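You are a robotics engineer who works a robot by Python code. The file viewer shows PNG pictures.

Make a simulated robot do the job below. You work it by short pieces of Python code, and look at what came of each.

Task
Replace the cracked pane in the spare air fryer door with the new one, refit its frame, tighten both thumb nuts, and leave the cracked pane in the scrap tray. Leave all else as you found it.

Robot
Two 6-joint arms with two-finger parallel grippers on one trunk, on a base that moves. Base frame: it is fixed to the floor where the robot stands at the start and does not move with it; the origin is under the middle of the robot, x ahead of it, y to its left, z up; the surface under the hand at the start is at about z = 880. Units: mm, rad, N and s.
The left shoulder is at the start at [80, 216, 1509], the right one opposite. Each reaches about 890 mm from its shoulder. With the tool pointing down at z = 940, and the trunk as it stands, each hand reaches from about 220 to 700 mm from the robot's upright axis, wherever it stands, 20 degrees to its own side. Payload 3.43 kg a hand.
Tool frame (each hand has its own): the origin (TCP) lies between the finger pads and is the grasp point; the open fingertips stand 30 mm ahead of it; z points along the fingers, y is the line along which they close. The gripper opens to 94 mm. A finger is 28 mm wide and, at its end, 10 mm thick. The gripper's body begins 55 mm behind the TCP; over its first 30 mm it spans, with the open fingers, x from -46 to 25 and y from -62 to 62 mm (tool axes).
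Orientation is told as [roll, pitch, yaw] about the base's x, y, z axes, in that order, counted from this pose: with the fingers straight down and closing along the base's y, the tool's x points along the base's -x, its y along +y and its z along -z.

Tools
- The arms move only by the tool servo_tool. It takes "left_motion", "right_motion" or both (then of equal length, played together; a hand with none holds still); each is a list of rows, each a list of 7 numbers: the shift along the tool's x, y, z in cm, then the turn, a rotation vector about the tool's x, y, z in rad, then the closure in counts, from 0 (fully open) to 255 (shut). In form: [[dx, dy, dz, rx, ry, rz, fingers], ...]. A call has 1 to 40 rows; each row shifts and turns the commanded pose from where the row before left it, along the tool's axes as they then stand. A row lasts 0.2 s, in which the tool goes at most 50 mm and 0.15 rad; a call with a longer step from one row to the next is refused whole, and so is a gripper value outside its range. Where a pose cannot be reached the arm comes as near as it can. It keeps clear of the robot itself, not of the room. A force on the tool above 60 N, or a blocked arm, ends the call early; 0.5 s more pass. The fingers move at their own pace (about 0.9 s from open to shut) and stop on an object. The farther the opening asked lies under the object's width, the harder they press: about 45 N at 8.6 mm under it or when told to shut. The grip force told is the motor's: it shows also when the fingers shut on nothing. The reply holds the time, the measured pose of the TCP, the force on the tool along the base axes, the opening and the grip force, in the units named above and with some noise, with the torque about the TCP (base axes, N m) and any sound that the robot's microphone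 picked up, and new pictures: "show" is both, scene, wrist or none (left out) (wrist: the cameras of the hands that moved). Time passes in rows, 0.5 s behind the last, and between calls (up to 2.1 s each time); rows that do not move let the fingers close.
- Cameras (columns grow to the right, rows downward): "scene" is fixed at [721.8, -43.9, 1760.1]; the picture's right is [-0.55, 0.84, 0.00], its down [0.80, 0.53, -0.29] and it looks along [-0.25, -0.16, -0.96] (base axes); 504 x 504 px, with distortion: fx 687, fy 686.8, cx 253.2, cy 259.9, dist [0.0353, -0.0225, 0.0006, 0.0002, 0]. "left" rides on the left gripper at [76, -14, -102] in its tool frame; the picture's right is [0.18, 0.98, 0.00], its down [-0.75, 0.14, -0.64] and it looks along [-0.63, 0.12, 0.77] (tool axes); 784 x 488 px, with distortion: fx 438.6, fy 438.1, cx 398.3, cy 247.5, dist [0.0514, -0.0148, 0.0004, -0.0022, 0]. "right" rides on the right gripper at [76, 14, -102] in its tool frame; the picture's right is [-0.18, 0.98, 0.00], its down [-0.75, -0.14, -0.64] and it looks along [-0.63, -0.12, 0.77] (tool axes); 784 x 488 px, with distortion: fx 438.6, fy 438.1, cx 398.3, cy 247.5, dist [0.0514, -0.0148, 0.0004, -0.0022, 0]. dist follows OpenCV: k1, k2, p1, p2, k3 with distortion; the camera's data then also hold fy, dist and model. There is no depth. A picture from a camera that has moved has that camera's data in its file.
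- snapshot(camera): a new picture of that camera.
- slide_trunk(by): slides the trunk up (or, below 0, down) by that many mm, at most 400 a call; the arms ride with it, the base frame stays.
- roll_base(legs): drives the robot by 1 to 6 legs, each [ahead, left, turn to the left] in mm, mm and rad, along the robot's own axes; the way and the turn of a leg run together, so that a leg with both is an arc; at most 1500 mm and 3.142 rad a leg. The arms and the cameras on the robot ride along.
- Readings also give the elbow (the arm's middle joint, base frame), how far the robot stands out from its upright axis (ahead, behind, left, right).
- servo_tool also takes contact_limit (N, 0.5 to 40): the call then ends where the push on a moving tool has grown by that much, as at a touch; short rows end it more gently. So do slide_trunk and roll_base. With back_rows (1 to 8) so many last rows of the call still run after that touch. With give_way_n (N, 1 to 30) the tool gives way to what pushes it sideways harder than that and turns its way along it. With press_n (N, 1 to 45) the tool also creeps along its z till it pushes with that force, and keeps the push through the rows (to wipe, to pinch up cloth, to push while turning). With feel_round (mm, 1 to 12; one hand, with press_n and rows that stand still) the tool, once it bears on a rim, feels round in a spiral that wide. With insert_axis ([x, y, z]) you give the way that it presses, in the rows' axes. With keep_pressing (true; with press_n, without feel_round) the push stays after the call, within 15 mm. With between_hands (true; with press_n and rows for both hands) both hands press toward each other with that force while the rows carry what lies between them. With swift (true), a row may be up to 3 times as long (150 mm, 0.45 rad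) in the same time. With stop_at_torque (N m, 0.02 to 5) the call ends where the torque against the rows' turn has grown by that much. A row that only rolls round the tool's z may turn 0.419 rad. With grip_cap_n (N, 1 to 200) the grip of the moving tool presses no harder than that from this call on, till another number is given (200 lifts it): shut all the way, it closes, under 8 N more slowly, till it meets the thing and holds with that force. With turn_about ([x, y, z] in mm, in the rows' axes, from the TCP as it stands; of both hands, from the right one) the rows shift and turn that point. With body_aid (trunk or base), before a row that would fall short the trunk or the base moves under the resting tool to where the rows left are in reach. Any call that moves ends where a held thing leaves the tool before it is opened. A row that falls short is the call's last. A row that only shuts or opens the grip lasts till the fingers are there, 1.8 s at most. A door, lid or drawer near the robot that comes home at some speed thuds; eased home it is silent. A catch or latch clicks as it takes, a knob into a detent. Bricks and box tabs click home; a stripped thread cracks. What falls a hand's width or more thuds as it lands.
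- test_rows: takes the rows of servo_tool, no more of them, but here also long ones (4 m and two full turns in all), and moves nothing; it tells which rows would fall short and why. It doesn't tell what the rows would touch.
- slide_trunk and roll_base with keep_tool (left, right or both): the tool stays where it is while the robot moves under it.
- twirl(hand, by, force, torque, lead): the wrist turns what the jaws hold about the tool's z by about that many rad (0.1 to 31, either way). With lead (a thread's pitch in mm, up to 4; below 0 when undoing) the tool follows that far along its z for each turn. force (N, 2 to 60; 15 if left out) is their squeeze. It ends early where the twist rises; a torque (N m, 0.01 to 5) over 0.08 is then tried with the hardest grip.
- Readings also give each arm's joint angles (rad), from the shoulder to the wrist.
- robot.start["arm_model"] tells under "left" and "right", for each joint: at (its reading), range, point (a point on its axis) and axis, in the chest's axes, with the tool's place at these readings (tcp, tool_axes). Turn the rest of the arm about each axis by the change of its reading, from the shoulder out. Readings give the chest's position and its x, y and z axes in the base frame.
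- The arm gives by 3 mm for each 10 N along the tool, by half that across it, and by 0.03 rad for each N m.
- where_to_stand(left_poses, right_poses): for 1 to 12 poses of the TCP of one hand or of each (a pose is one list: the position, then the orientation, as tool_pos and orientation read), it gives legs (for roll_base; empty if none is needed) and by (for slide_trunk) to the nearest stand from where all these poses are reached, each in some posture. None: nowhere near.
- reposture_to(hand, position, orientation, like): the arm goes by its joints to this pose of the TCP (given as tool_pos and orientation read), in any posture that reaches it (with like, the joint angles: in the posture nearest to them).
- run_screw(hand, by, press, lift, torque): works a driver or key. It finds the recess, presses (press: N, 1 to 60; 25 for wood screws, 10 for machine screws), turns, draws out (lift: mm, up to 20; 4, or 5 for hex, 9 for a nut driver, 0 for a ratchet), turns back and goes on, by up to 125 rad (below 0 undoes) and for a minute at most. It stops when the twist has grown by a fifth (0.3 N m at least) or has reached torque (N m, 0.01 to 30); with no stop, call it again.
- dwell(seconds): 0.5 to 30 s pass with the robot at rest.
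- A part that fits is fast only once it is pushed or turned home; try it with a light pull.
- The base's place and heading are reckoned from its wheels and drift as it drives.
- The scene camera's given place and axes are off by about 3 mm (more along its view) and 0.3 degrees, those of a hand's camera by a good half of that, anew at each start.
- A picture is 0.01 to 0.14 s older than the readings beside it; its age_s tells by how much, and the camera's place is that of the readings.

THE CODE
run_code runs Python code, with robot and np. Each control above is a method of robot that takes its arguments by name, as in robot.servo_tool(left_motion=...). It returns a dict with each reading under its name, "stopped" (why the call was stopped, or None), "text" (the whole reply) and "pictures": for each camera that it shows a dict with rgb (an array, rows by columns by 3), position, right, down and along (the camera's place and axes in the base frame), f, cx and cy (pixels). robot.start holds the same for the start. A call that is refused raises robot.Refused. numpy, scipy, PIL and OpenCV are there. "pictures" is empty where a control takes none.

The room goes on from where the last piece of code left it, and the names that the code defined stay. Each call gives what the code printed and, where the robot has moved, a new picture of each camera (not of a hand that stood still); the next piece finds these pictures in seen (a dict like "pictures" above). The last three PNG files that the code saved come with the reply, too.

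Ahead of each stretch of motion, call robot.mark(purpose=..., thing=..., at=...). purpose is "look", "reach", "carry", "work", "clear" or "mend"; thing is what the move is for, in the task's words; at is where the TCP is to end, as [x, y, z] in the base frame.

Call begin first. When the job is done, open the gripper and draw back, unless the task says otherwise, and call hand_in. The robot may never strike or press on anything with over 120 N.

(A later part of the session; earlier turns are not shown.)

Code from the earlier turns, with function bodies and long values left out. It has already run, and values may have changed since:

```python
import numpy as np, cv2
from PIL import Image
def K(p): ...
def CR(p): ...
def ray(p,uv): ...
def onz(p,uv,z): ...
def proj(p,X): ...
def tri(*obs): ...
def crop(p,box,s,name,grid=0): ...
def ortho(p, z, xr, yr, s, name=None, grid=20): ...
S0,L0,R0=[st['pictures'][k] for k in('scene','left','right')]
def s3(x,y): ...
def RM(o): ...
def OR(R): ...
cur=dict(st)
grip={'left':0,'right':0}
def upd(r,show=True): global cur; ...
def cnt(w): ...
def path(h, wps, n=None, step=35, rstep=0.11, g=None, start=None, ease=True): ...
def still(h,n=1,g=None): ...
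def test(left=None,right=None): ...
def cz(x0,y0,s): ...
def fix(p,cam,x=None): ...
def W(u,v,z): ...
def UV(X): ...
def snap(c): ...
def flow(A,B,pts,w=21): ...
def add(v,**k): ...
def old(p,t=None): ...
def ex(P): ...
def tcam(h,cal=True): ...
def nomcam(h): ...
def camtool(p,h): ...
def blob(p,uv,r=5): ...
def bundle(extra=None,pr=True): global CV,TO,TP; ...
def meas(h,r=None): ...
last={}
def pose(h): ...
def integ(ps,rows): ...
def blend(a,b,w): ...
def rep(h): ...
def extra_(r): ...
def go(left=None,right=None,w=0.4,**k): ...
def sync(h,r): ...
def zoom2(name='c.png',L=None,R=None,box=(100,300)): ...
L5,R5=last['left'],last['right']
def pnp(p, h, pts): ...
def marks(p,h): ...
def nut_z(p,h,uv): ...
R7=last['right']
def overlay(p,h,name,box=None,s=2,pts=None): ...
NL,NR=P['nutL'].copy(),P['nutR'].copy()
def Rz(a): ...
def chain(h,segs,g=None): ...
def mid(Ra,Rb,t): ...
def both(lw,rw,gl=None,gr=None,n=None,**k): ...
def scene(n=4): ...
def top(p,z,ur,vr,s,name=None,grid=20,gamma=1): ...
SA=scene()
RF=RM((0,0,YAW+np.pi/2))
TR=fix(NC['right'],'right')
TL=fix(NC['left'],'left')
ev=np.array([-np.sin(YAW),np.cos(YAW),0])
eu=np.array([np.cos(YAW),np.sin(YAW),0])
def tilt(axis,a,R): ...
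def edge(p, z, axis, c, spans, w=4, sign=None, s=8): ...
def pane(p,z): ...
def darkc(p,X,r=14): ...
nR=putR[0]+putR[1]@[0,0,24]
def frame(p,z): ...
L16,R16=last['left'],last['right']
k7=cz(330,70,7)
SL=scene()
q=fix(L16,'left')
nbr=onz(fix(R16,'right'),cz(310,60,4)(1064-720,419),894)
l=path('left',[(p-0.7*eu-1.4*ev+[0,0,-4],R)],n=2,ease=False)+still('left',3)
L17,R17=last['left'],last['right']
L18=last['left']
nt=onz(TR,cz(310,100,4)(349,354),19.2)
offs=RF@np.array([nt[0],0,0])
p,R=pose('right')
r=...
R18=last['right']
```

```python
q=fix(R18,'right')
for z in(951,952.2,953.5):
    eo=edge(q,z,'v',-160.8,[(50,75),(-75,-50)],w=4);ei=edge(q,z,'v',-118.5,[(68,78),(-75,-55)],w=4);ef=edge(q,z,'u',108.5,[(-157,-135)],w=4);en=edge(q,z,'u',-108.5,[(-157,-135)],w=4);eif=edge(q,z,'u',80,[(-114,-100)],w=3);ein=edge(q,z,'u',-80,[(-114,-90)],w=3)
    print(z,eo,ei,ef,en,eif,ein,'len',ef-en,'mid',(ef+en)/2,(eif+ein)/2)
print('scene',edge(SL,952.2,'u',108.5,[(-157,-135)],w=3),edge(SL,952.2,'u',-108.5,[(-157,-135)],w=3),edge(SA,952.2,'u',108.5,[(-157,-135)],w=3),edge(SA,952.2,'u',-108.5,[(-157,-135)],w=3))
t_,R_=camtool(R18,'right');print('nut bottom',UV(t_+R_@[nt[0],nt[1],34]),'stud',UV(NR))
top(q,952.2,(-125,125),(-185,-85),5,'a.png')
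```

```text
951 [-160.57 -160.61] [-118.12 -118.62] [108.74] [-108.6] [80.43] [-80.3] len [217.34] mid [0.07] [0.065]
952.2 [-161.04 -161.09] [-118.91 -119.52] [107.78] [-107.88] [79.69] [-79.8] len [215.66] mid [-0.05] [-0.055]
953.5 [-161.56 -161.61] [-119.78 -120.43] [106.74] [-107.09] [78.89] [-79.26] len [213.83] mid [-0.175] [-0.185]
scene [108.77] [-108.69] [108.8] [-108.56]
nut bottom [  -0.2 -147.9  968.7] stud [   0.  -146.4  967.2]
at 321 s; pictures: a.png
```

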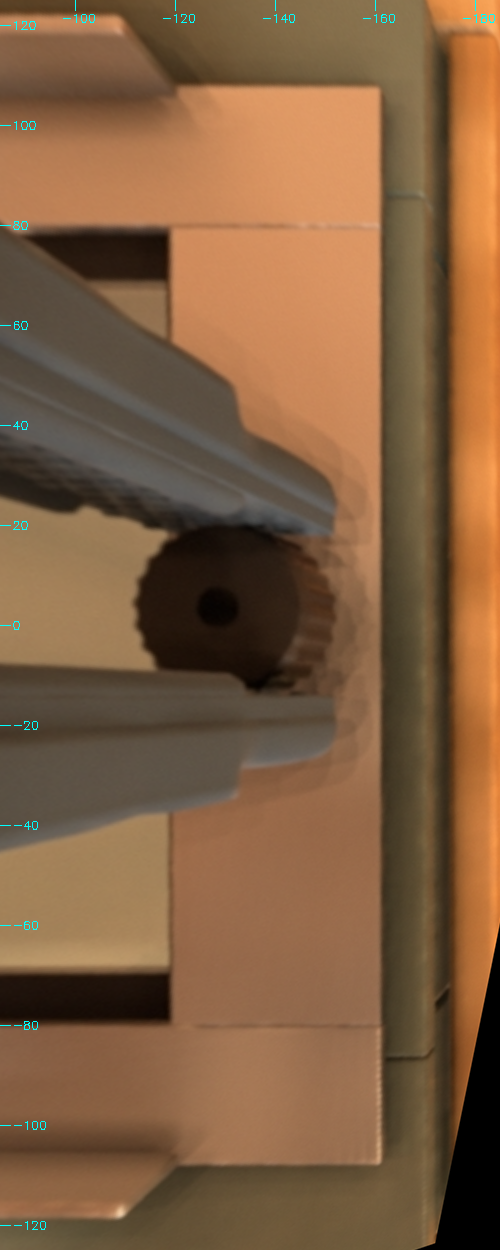

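```python
p,R=pose('right');p2=p+1.3*ev+0.2*eu
r=chain('right',[dict(wps=[(p2+[0,0,-3],R)],n=2,ease=False),dict(wps=[(np.r_[p2[:2],985.5],R)],n=8,ease=False)])
g24=go(None,r,contact_limit=4);R19=last['right'];zoom2('a.png',L18,R19)
```

```text
right meas [ 650.  -285.9  996.3] [-0.0022  0.0055  1.7124] est [ 650.  -285.9  996.3] [-0.0022  0.0055  1.7124] F [-0.9, -0.4, 0.3] M [-0.04, 0.0, -0.02] op 26.3 g 45.0
t 322.9 stopped: stopped in row 7 (right hand): the force on the tool changed by as much as was asked; the commanded pose now lies on the row's line, as far along as the tool got {'stopped in row 7 (right hand)': "the force on the tool changed by as much as was asked; the commanded pose now lies on the row's line, as far along as the tool got"}
at 323 s; pictures: scene, right, a.png
```

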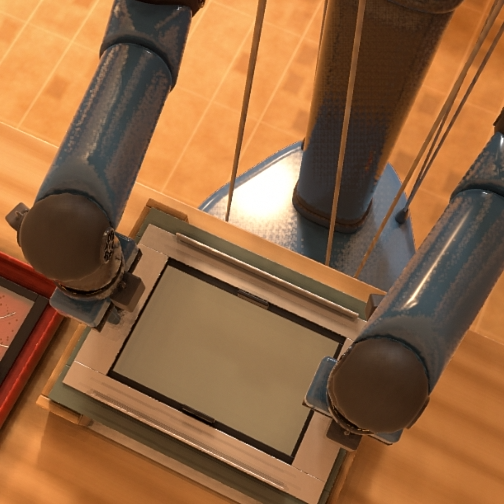

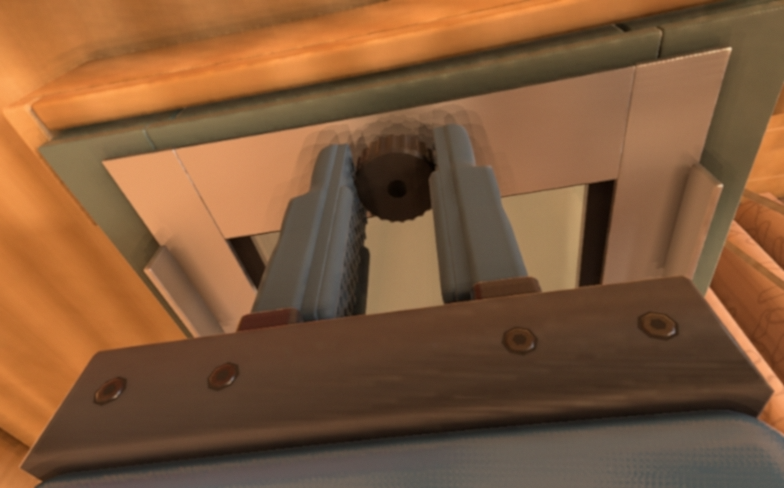

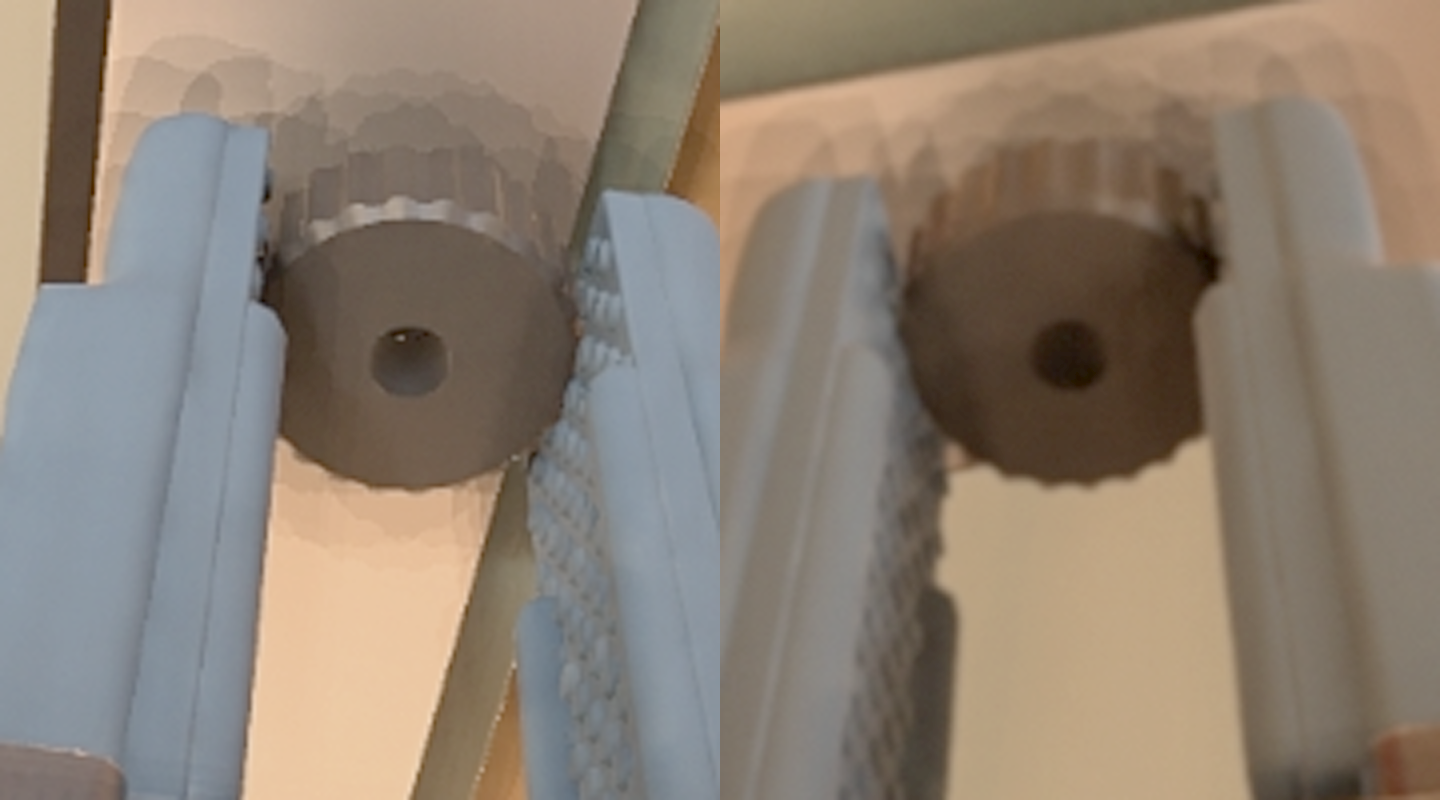

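```python
def rloc(p):
    q=fix(p,'right');t_,R_=camtool(p,'right');nb_=UV(t_+R_@[nt[0],nt[1],34]);o=[]
    for z in(950.5,952,953.5):
        eo=edge(q,z,'v',-160.8,[(50,75),(-75,-50)],w=4);ei=edge(q,z,'v',-118.5,[(68,78),(-75,-55)],w=4);ef=edge(q,z,'u',108.5,[(-157,-135)],w=4);en=edge(q,z,'u',-108.5,[(-157,-135)],w=4)
        o.append([(ef-en)[0],z,(ef+en)[0]/2,eo.mean(),ei.mean()])
    o=np.array(o)[::-1];z,mu,vo,vi=[np.interp(217.3,o[:,0],o[:,i]) for i in(1,2,3,4)]
    print('z',round(z,2),'mid',round(mu,2),'vo',round(vo,2),'vi',round(vi,2),'nut bottom rel frame',(nb_-[mu,(vo+161+vi+118.3)/2,z-952.2]).round(2))
rloc(R18);rloc(R19);print(cur['right_tool_pos'],camtool(R19,'right')[0].round(1))
print(g24['text'])
```

```text
z 951.03 mid 0.06 vo -160.6 vi -118.38 nut bottom rel frame [  -0.26 -148.06  969.87]
z 951.02 mid -0.65 vo -161.74 vi -119.49 nut bottom rel frame [   0.15 -145.73  963.38]
[649.9, -284.5, 996.6] [ 650.1 -286.5  996.2]
clock: 322.9
left_tool_pos: [610.5, 2.1, 989.7]
left_orientation: [0.001, 0.0, 0.141]
left_contact_force: [0.2, 0.6, 0.8]
left_moment: [0.04, 0.02, -0.02]
left_opening: 26.4
left_grip_force: 44.5
left_joint angles: [-0.194, -0.077, 0.0, 1.925, 0.0, -1.848, 0.199]
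left_elbow: [298.0, 21.6, 1143.3]
right_tool_pos: [649.9, -284.5, 996.6]
right_orientation: [-0.004, 0.004, 1.712]
right_contact_force: [-0.9, -0.4, 0.3]
right_moment: [-0.04, 0.0, -0.02]
right_opening: 26.3
right_grip_force: 45.0
right_joint angles: [-0.244, -0.065, 0.0, 1.932, -0.005, -1.866, -1.332]
right_elbow: [358.3, -403.5, 1147.8]
right joints allow a turn about the tool's z of: [4.189, -1.571]
trunk travel left (down, up): [-840.0, 0.0]
robot x, y, heading: [236.1, -201.7, 0.137]
stands out: [447.0, 349.0, 347.0, 346.0]
chest position: [236.5, -203.6, 1508.3]
chest axes: [[0.9906, 0.1369, 0.0], [-0.1369, 0.9906, 0.0], [0.0, 0.0, 1.0]]
stopped in row 7 (right hand): the force on the tool changed by as much as was asked; the commanded pose now lies on the row's line, as far along as the tool got
at 323 s; pictures: none, as the robot has not moved
```

```python
p,R=pose('right');p2=p-0.9*ev-0.1*eu
r=chain('right',[dict(wps=[(p2,R)],n=1,ease=False),dict(wps=[(np.r_[p2[:2],985.5],R)],n=7,ease=False)])
g25=go(None,r,contact_limit=6);R20=last['right'];rloc(R20);zoom2('a.png',L18,R20)
```

```text
right meas [ 649.2 -285.4  989.6] [-0.0012  0.0035  1.7113] est [ 649.2 -285.4  989.6] [-0.0012  0.0035  1.7113] F [0.8, -0.5, 1.5] M [-0.01, 0.01, -0.05] op 26.3 g 45.2
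t 324.9 stopped: stopped in row 8 (right hand): the force on the tool changed by as much as was asked; the commanded pose now lies on the row's line, as far along as the tool got {'stopped in row 8 (right hand)': "the force on the tool changed by as much as was asked; the commanded pose now lies on the row's line, as far along as the tool got"}
z 951.18 mid -1.66 vo -159.57 vi -117.16 nut bottom rel frame [  -0.04 -146.89  956.52]
at 325 s; pictures: scene, right, a.png
```

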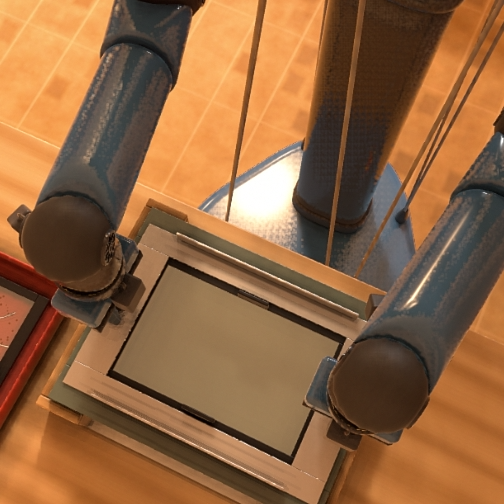

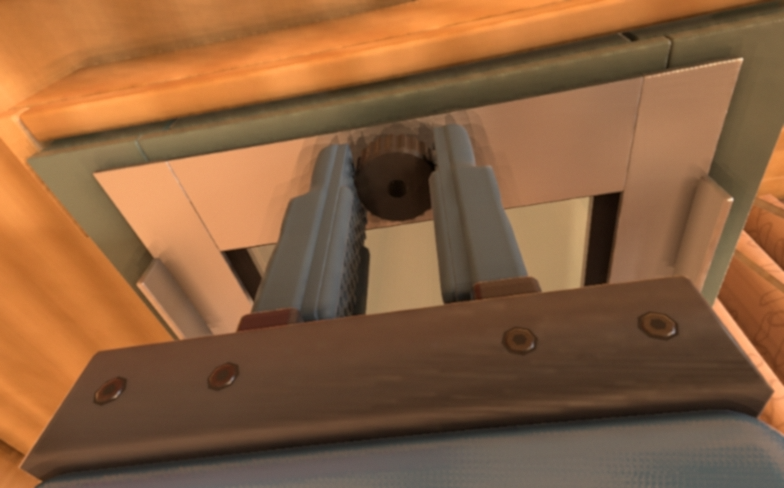

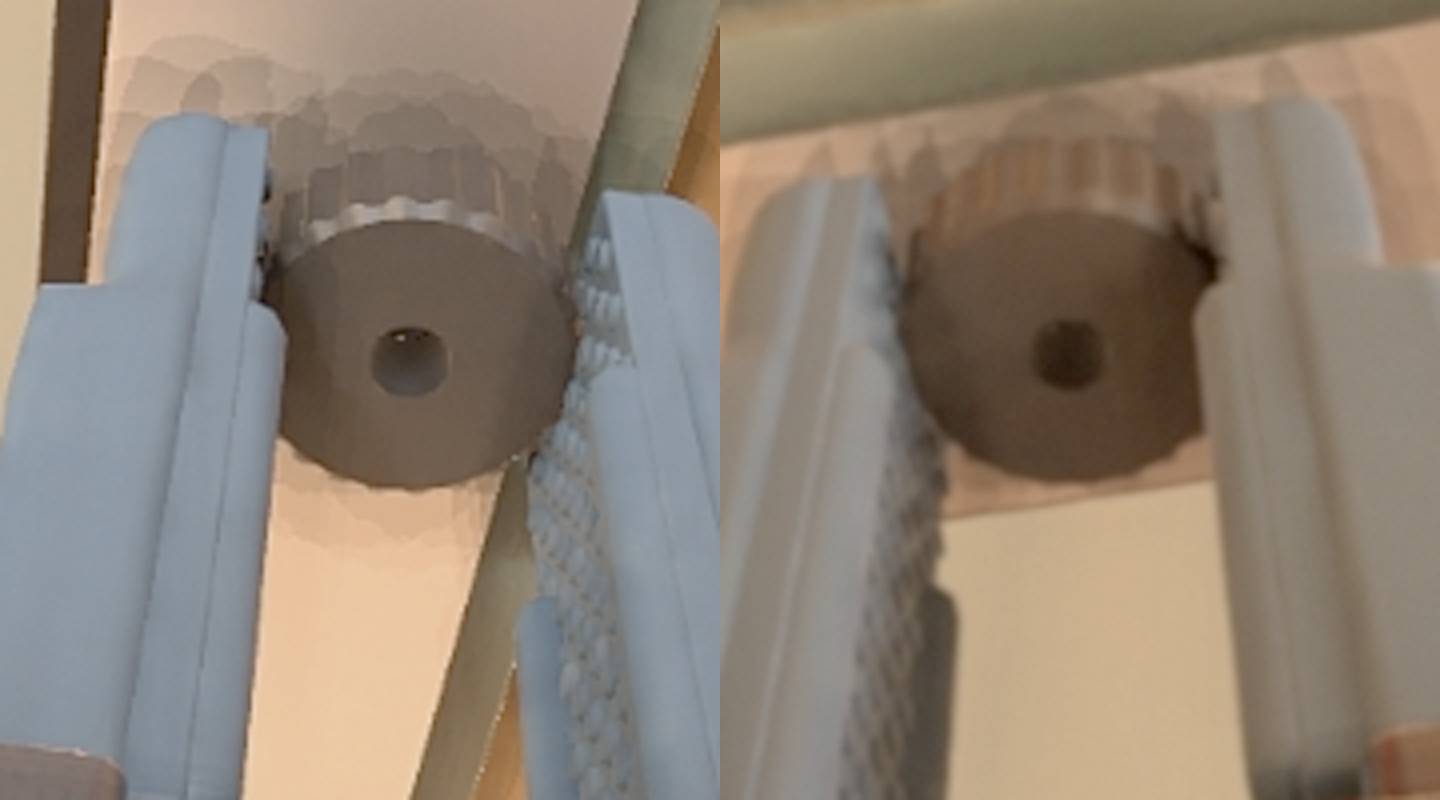

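```python
robot.mark(purpose="work",thing="screw on the left thumb nut",at=[float(NL[0]),float(NL[1]),986])
r=robot.twirl(hand='left',by=31,force=15,lead=1.0)
sync('left',r);L19=last['left'];zoom2('a.png',L19,dict(rgb=np.roll(L5['rgb'],10,1)))
```

```text
left meas [609.4   3.8 987.4] [-0.0046  0.0065 -2.6682] est [609.4   3.8 987.4] [-0.0046  0.0065 -2.6682] F [0.2, 0.6, -0.3] M [-0.02, -0.02, -0.05] op 41.5 g 0.1
t 385.8 stopped: None {'left_mean force': [0.32, -1.14, -1.0], 'right_mean force': [0.97, -1.44, 1.02], 'fingers rolled': 18.5, 'strokes': 7}
at 386 s; pictures: scene, left, a.png
```

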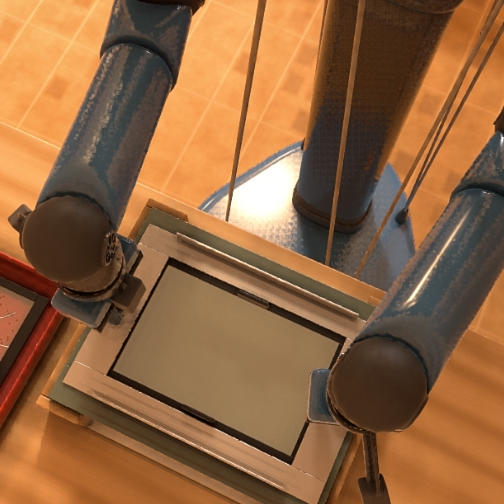

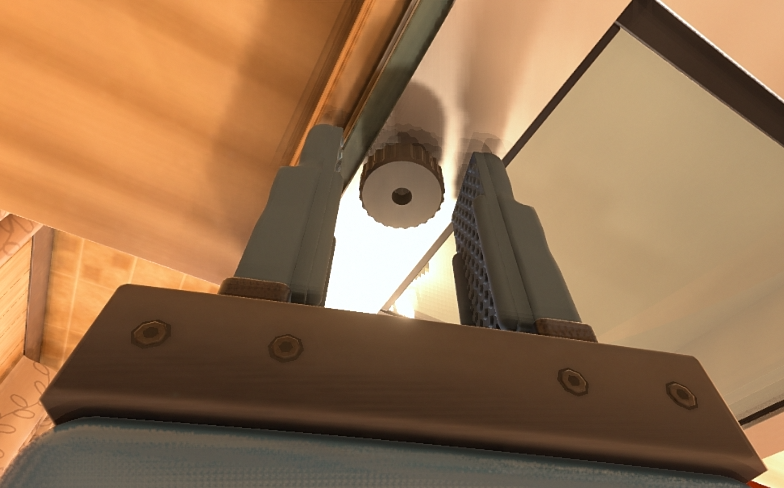

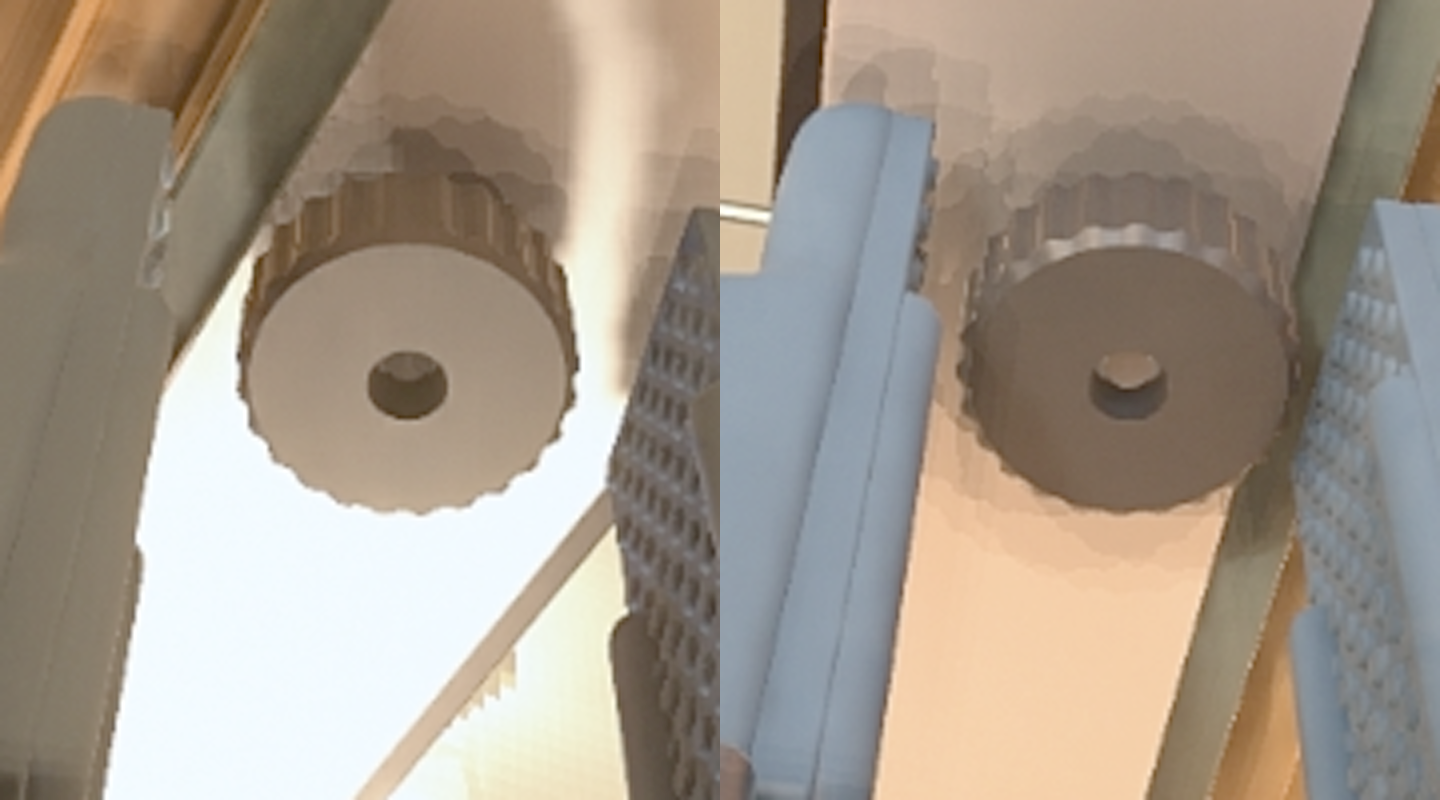

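```python
robot.mark(purpose="work",thing="screw on the right thumb nut",at=[float(NR[0]),float(NR[1]),986])
r=robot.twirl(hand='right',by=31,force=15,lead=1.0)
sync('right',r);R21=last['right'];zoom2('a.png',dict(rgb=np.roll(R5['rgb'],-10,1)),R21)
```

```text
right meas [ 651.2 -286.9  986.1] [-0.0065  0.0077 -2.1455] est [ 651.2 -286.9  986.1] [-0.0065  0.0077 -2.1455] F [-0.2, -1.1, 0.5] M [-0.01, -0.01, 0.03] op 41.6 g 0.1
t 454.4 stopped: None {'left_mean force': [0.16, -0.2, 0.06], 'right_mean force': [-0.29, -0.11, 0.13], 'fingers rolled': 19.565, 'strokes': 8}
at 454 s; pictures: scene, right, a.png
```

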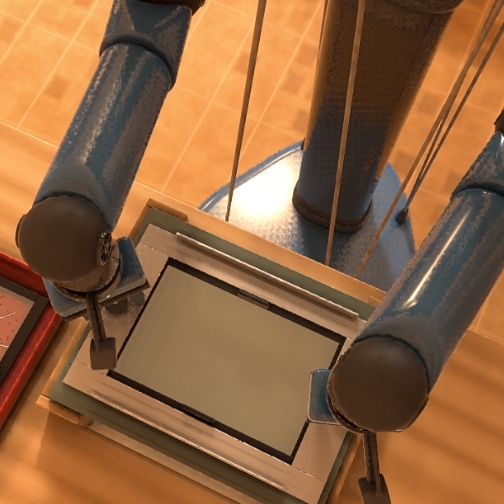

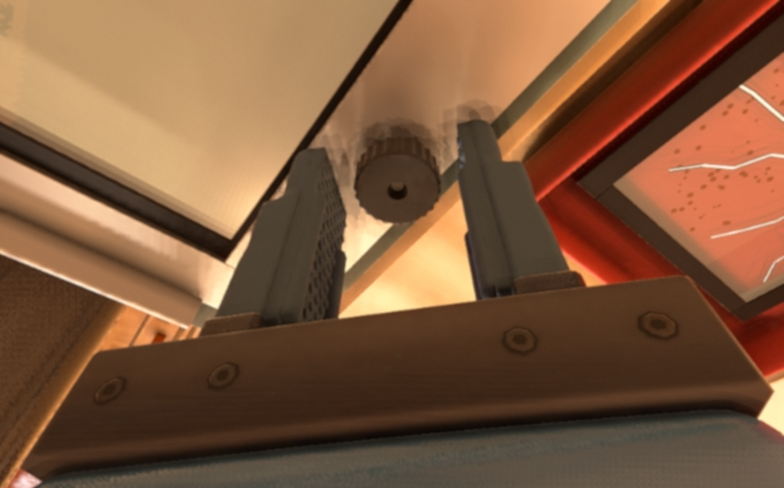

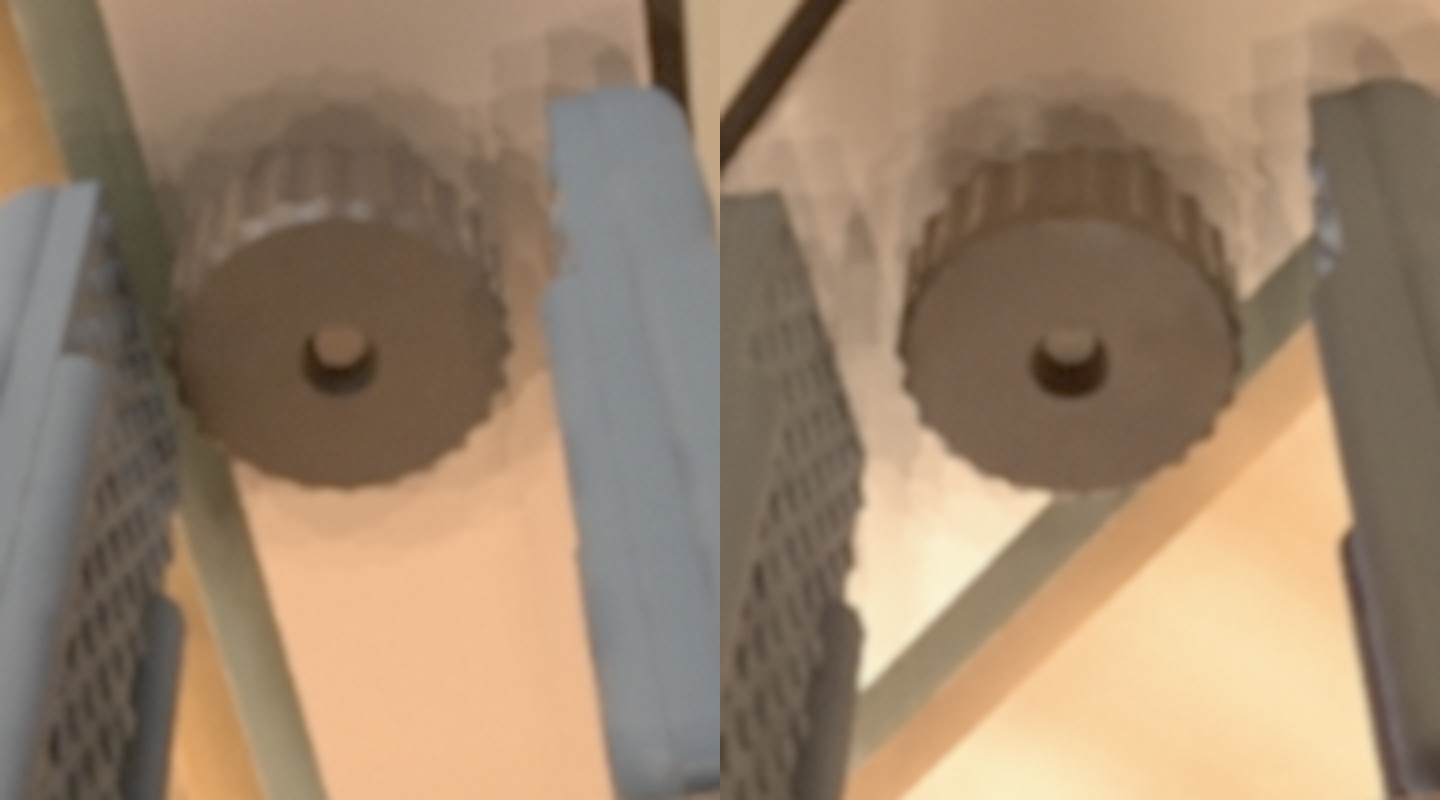

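```python
robot.mark(purpose="work",thing="tighten the left thumb nut",at=[float(NL[0]),float(NL[1]),986])
r=robot.twirl(hand='left',by=12,force=20,torque=0.5,lead=1.0)
sync('left',r);L20=last['left'];zoom2('a.png',L20,dict(rgb=np.roll(L5['rgb'],10,1)));print(r['text'][-400:])
```

```text
left meas [609.4   2.7 985. ] [ 0.0032  0.0065 -0.6777] est [609.4   2.7 985. ] [ 0.0032  0.0065 -0.6777] F [-0.1, 0.3, 0.0] M [-0.01, 0.02, 0.0] op 41.5 g 0.0
t 505.4 stopped: it turns too hard, or the strokes slip, at about 0.41 N m {'left_mean force': [-0.12, -0.22, -0.02], 'right_mean force': [-0.27, -0.05, 0.15], 'fingers rolled': 7.226, 'strokes': 6}
33, 2.515]
right_elbow: [356.5, -401.1, 1144.3]
trunk travel left (down, up): [-840.0, 0.0]
robot x, y, heading: [236.1, -201.7, 0.137]
stands out: [486.0, 349.0, 347.0, 346.0]
chest position: [236.8, -203.6, 1508.3]
chest axes: [[0.9906, 0.1369, -0.0002], [-0.1369, 0.9906, 0.0], [0.0002, 0.0, 1.0]]
fingers rolled: 7.226
strokes: 6
stopped: it turns too hard, or the strokes slip, at about 0.41 N m
at 505 s; pictures: scene, left, a.png
```

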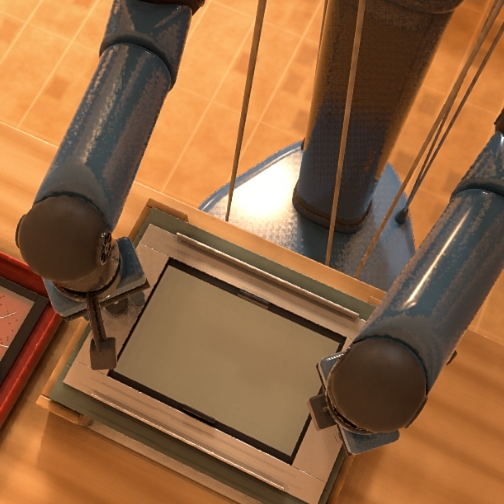

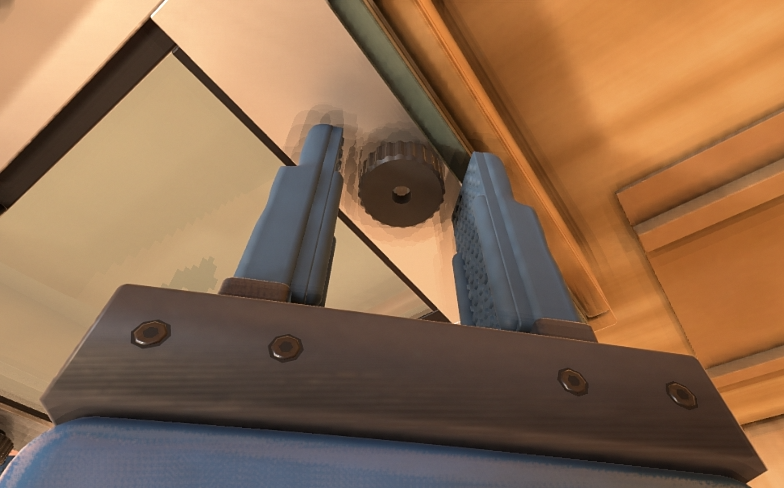

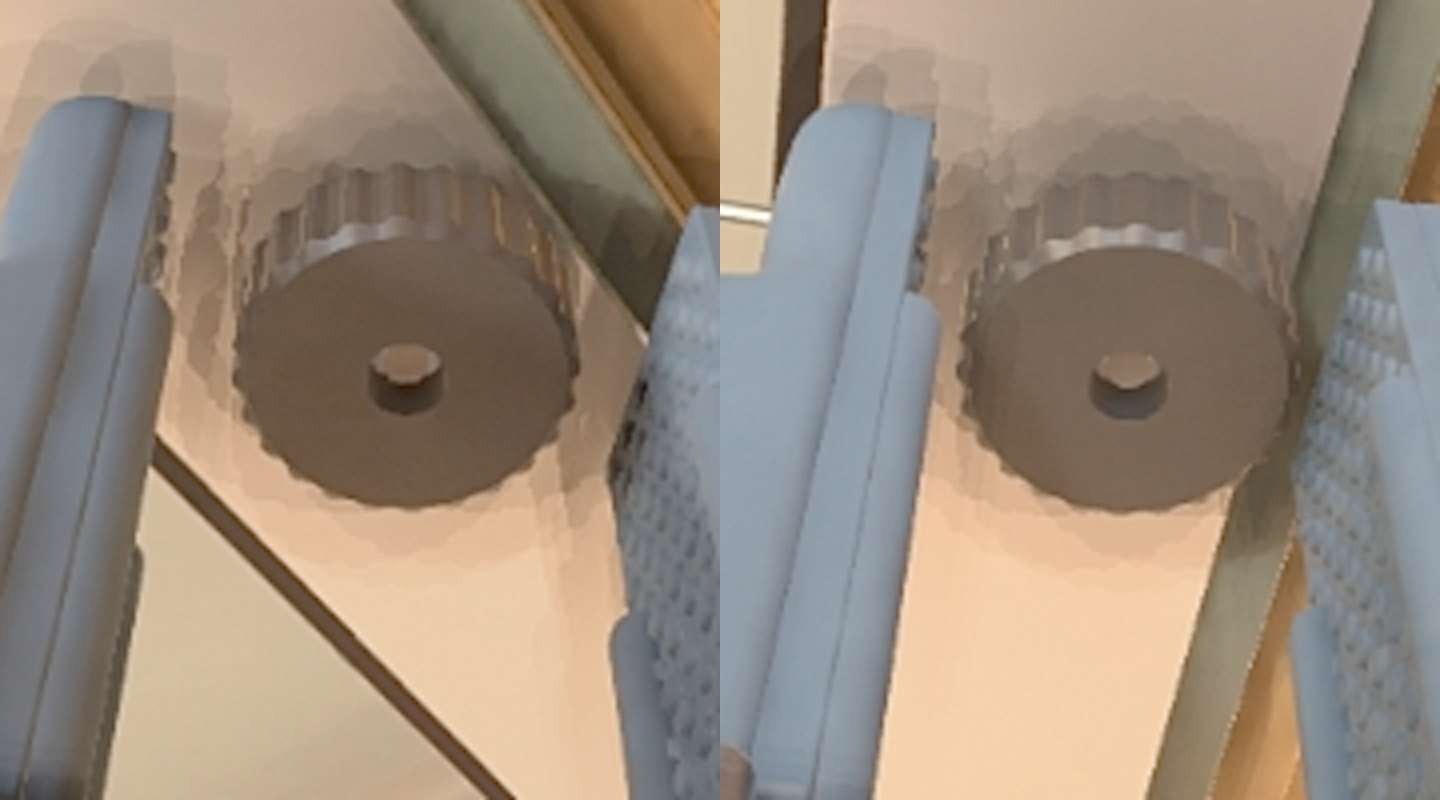

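```python
robot.mark(purpose="work",thing="tighten the right thumb nut",at=[float(NR[0]),float(NR[1]),986])
r=robot.twirl(hand='right',by=12,force=20,torque=0.5,lead=1.0)
sync('right',r);R22=last['right'];zoom2('a.png',dict(rgb=np.roll(R5['rgb'],-10,1)),R22);print(r['text'][-200:])
```

```text
right meas [ 651.6 -286.3  985.2] [0.0048 0.0032 0.6393] est [ 651.6 -286.3  985.2] [0.0048 0.0032 0.6393] F [0.0, 0.3, 0.0] M [0.02, 0.0, -0.02] op 41.1 g 0.1
t 561.0 stopped: it turns too hard, or the strokes slip, at about 0.46 N m {'left_mean force': [0.05, 0.1, -0.01], 'right_mean force': [-0.3, -0.02, 0.13], 'fingers rolled': 6.336, 'strokes': 6}
 -203.6, 1508.3]
chest axes: [[0.9906, 0.1369, -0.0002], [-0.1369, 0.9906, 0.0], [0.0002, 0.0, 1.0]]
fingers rolled: 6.336
strokes: 6
stopped: it turns too hard, or the strokes slip, at about 0.46 N m
at 561 s; pictures: scene, right, a.png
```

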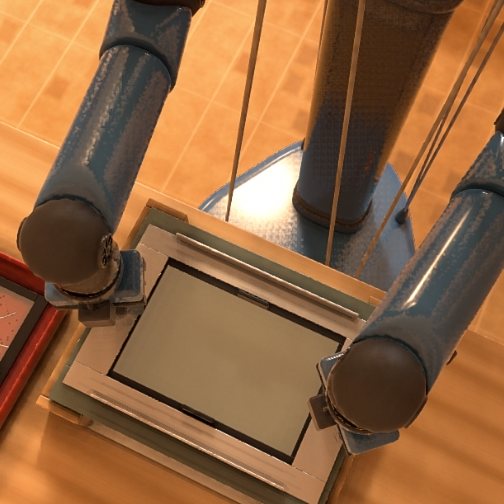

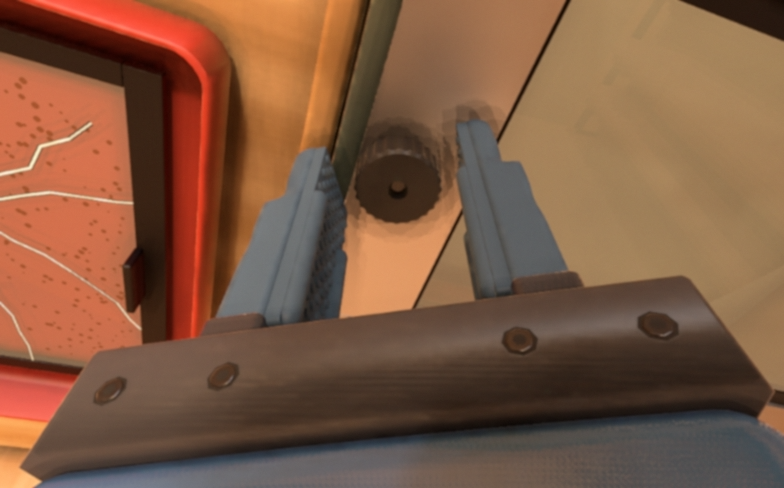

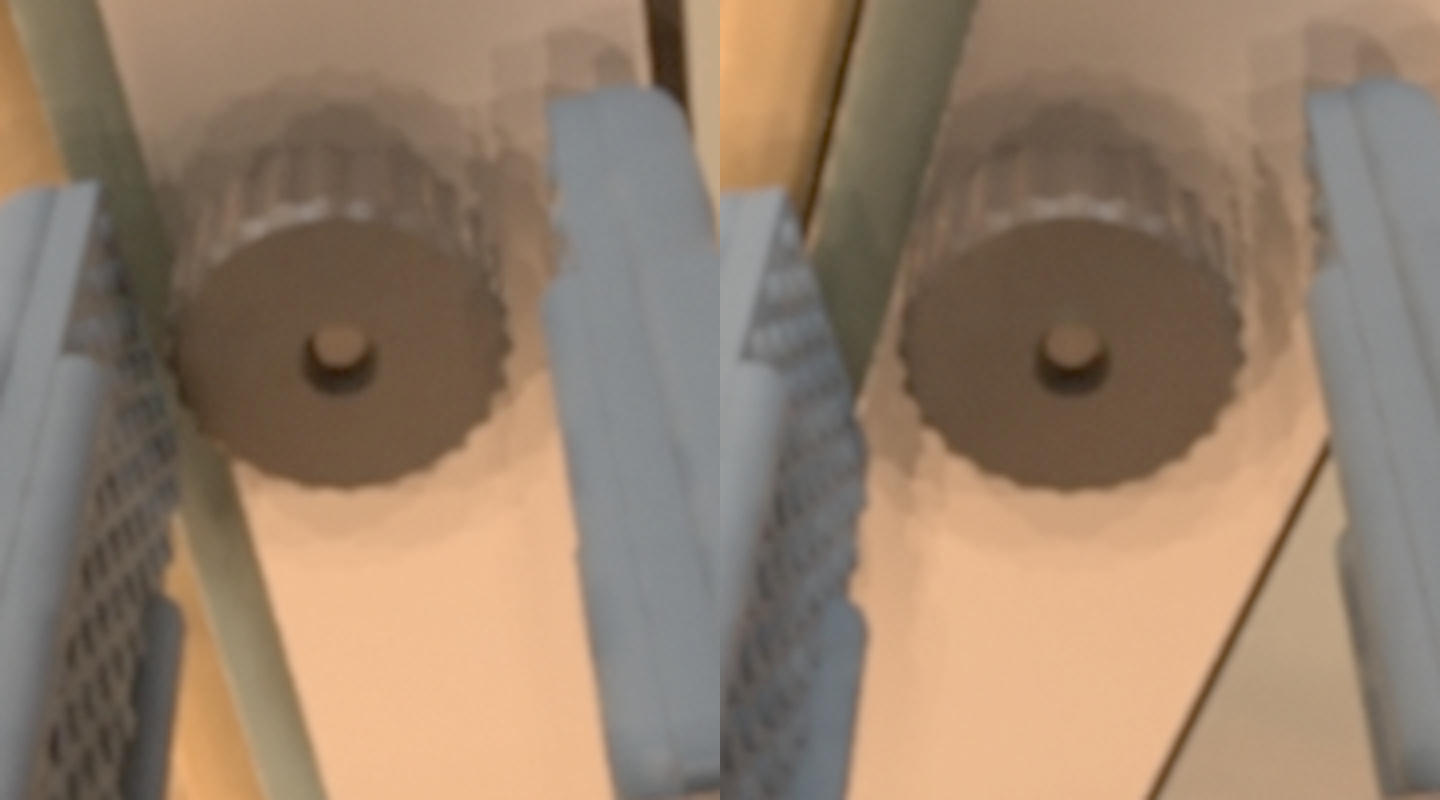

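```python
grip['left']=grip['right']=cnt(41.5)
pl,Rl=pose('left');pr_,Rr=pose('right')
l=chain('left',[dict(wps=[(pl+[0,0,20],Rl)],n=2,ease=False,g=cnt(50)),dict(wps=[(W(-25,180,1030),Rl),(W(-80,265,1038),Rl)],n=7,g=0)])
r=chain('right',[dict(wps=[(pr_+[0,0,20],Rr)],n=2,ease=False,g=cnt(50)),dict(wps=[(W(-25,-180,1030),Rr),(W(-80,-265,1038),Rr)],n=7,g=0)])
tt=test(l,r);assert 'every row' in tt['text']
robot.mark(purpose="clear",thing="thumb nuts and door",at=[float(x) for x in W(-80,265,1038)])
go(l,r);SZ=scene(6);frame(SZ,952.2);frame(SA,952.2)
A=np.vstack([top(S,952.2,(-145,150),(-260,200),2.6,gamma=.8) for S in(old(fix(S0,'scene')),SZ)]);Image.fromarray(A).save('a.png')
```

```text
every row is in reach
  left meas [ 511.5  109.  1038.2] [ 0.0004  0.0035 -0.678 ] est [ 512.5  109.  1038.1] [ 0.002   0.0053 -0.6778] F [0.6, -1.1, 0.2] M [-0.01, -0.02, 0.0] op 93.9 g 0.0
  right meas [ 586.5 -417.4 1038.7] [0.0049 0.0011 0.6376] est [ 587.7 -416.3 1038.3] [0.0049 0.0024 0.6386] F [0.1, 0.3, 0.2] M [-0.01, 0.02, -0.03] op 93.8 g 0.0
t 563.2 stopped: None {}
952.2 {'far': [80.83, 80.65], 'near': [-79.9, -80.07], 'left': [118.66, 118.82], 'right': [-118.16, -118.12], 'lo': [161.05, 161.2], 'ro': [-161.01, -160.85]} centre 0.38 0.2 size 160.73 322.06 yaw -0.0011
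952.2 {'far': [80.39, 80.52], 'near': [-80.32, -80.12], 'left': [118.59, 118.59], 'right': [-118.4, -118.46], 'lo': [161.03, 161.04], 'ro': [-161.06, -161.06]} centre 0.12 0.03 size 160.68 322.1 yaw 0.001
at 563 s; pictures: scene, right, left, a.png
```

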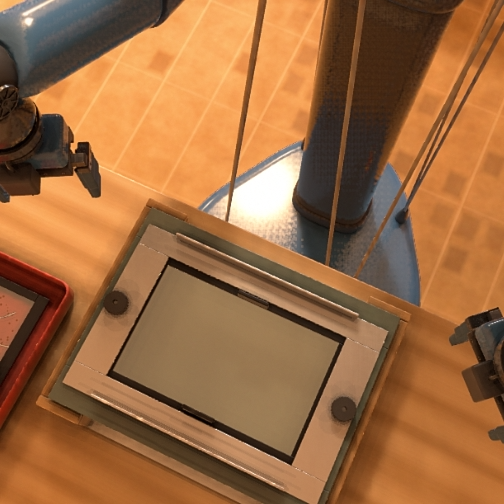

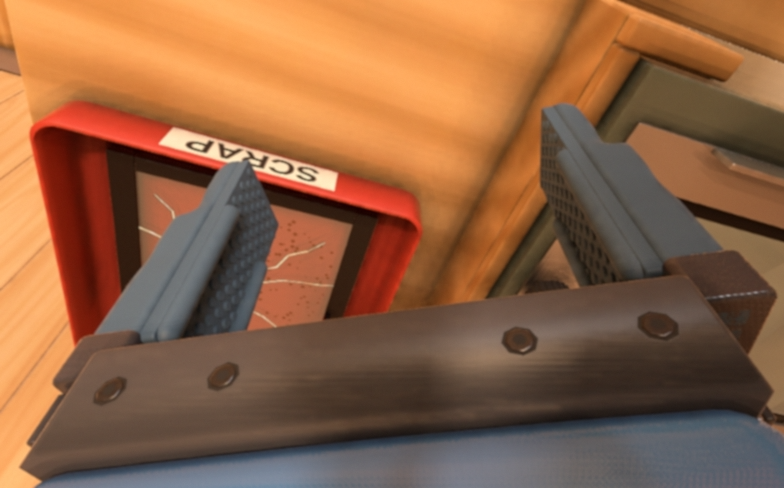

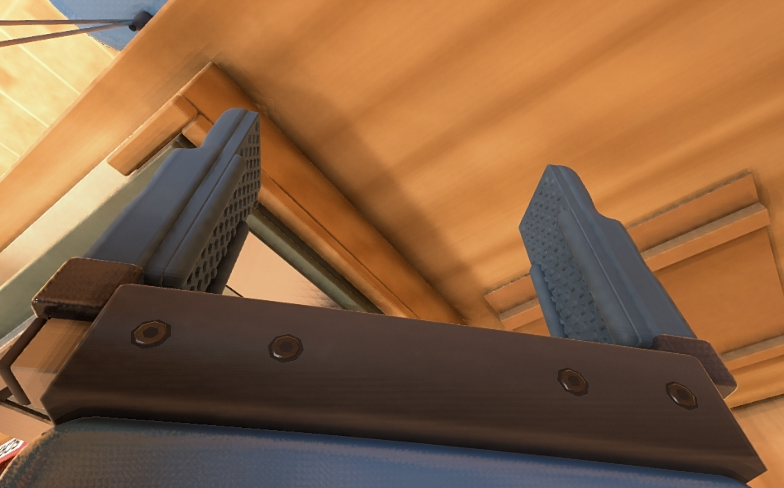

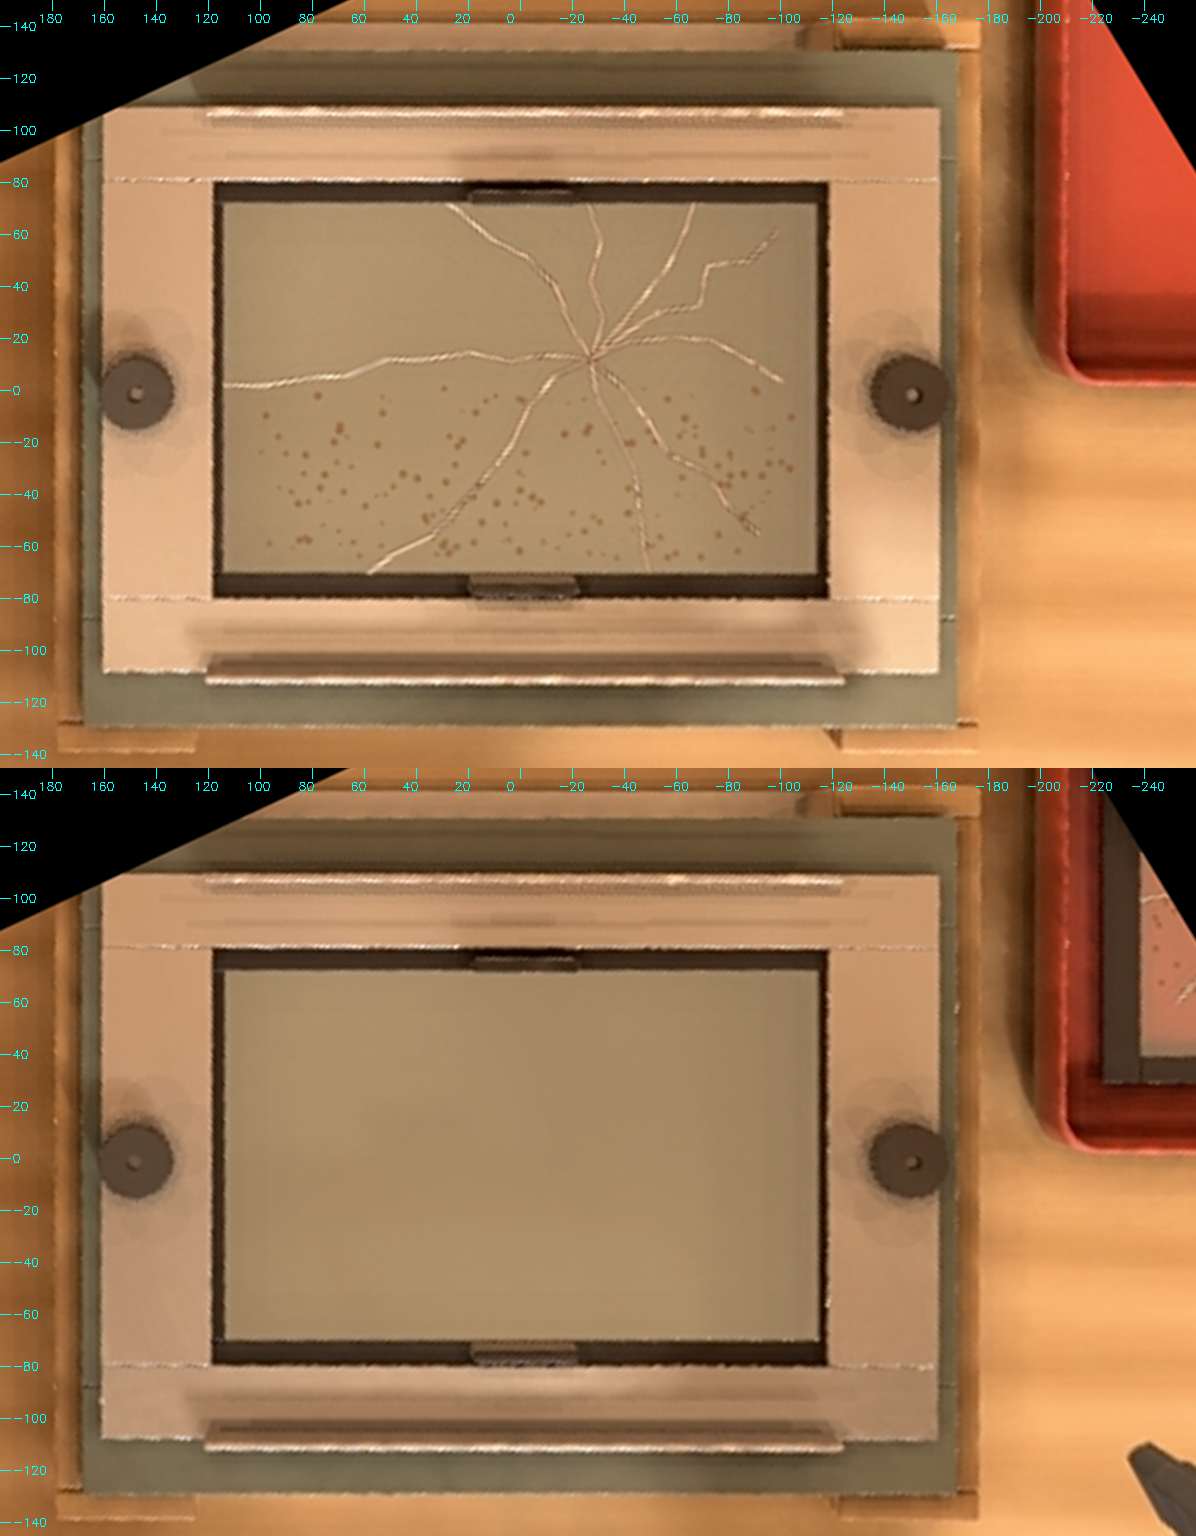

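Request:
hand_in()

```text
Handed in.
```

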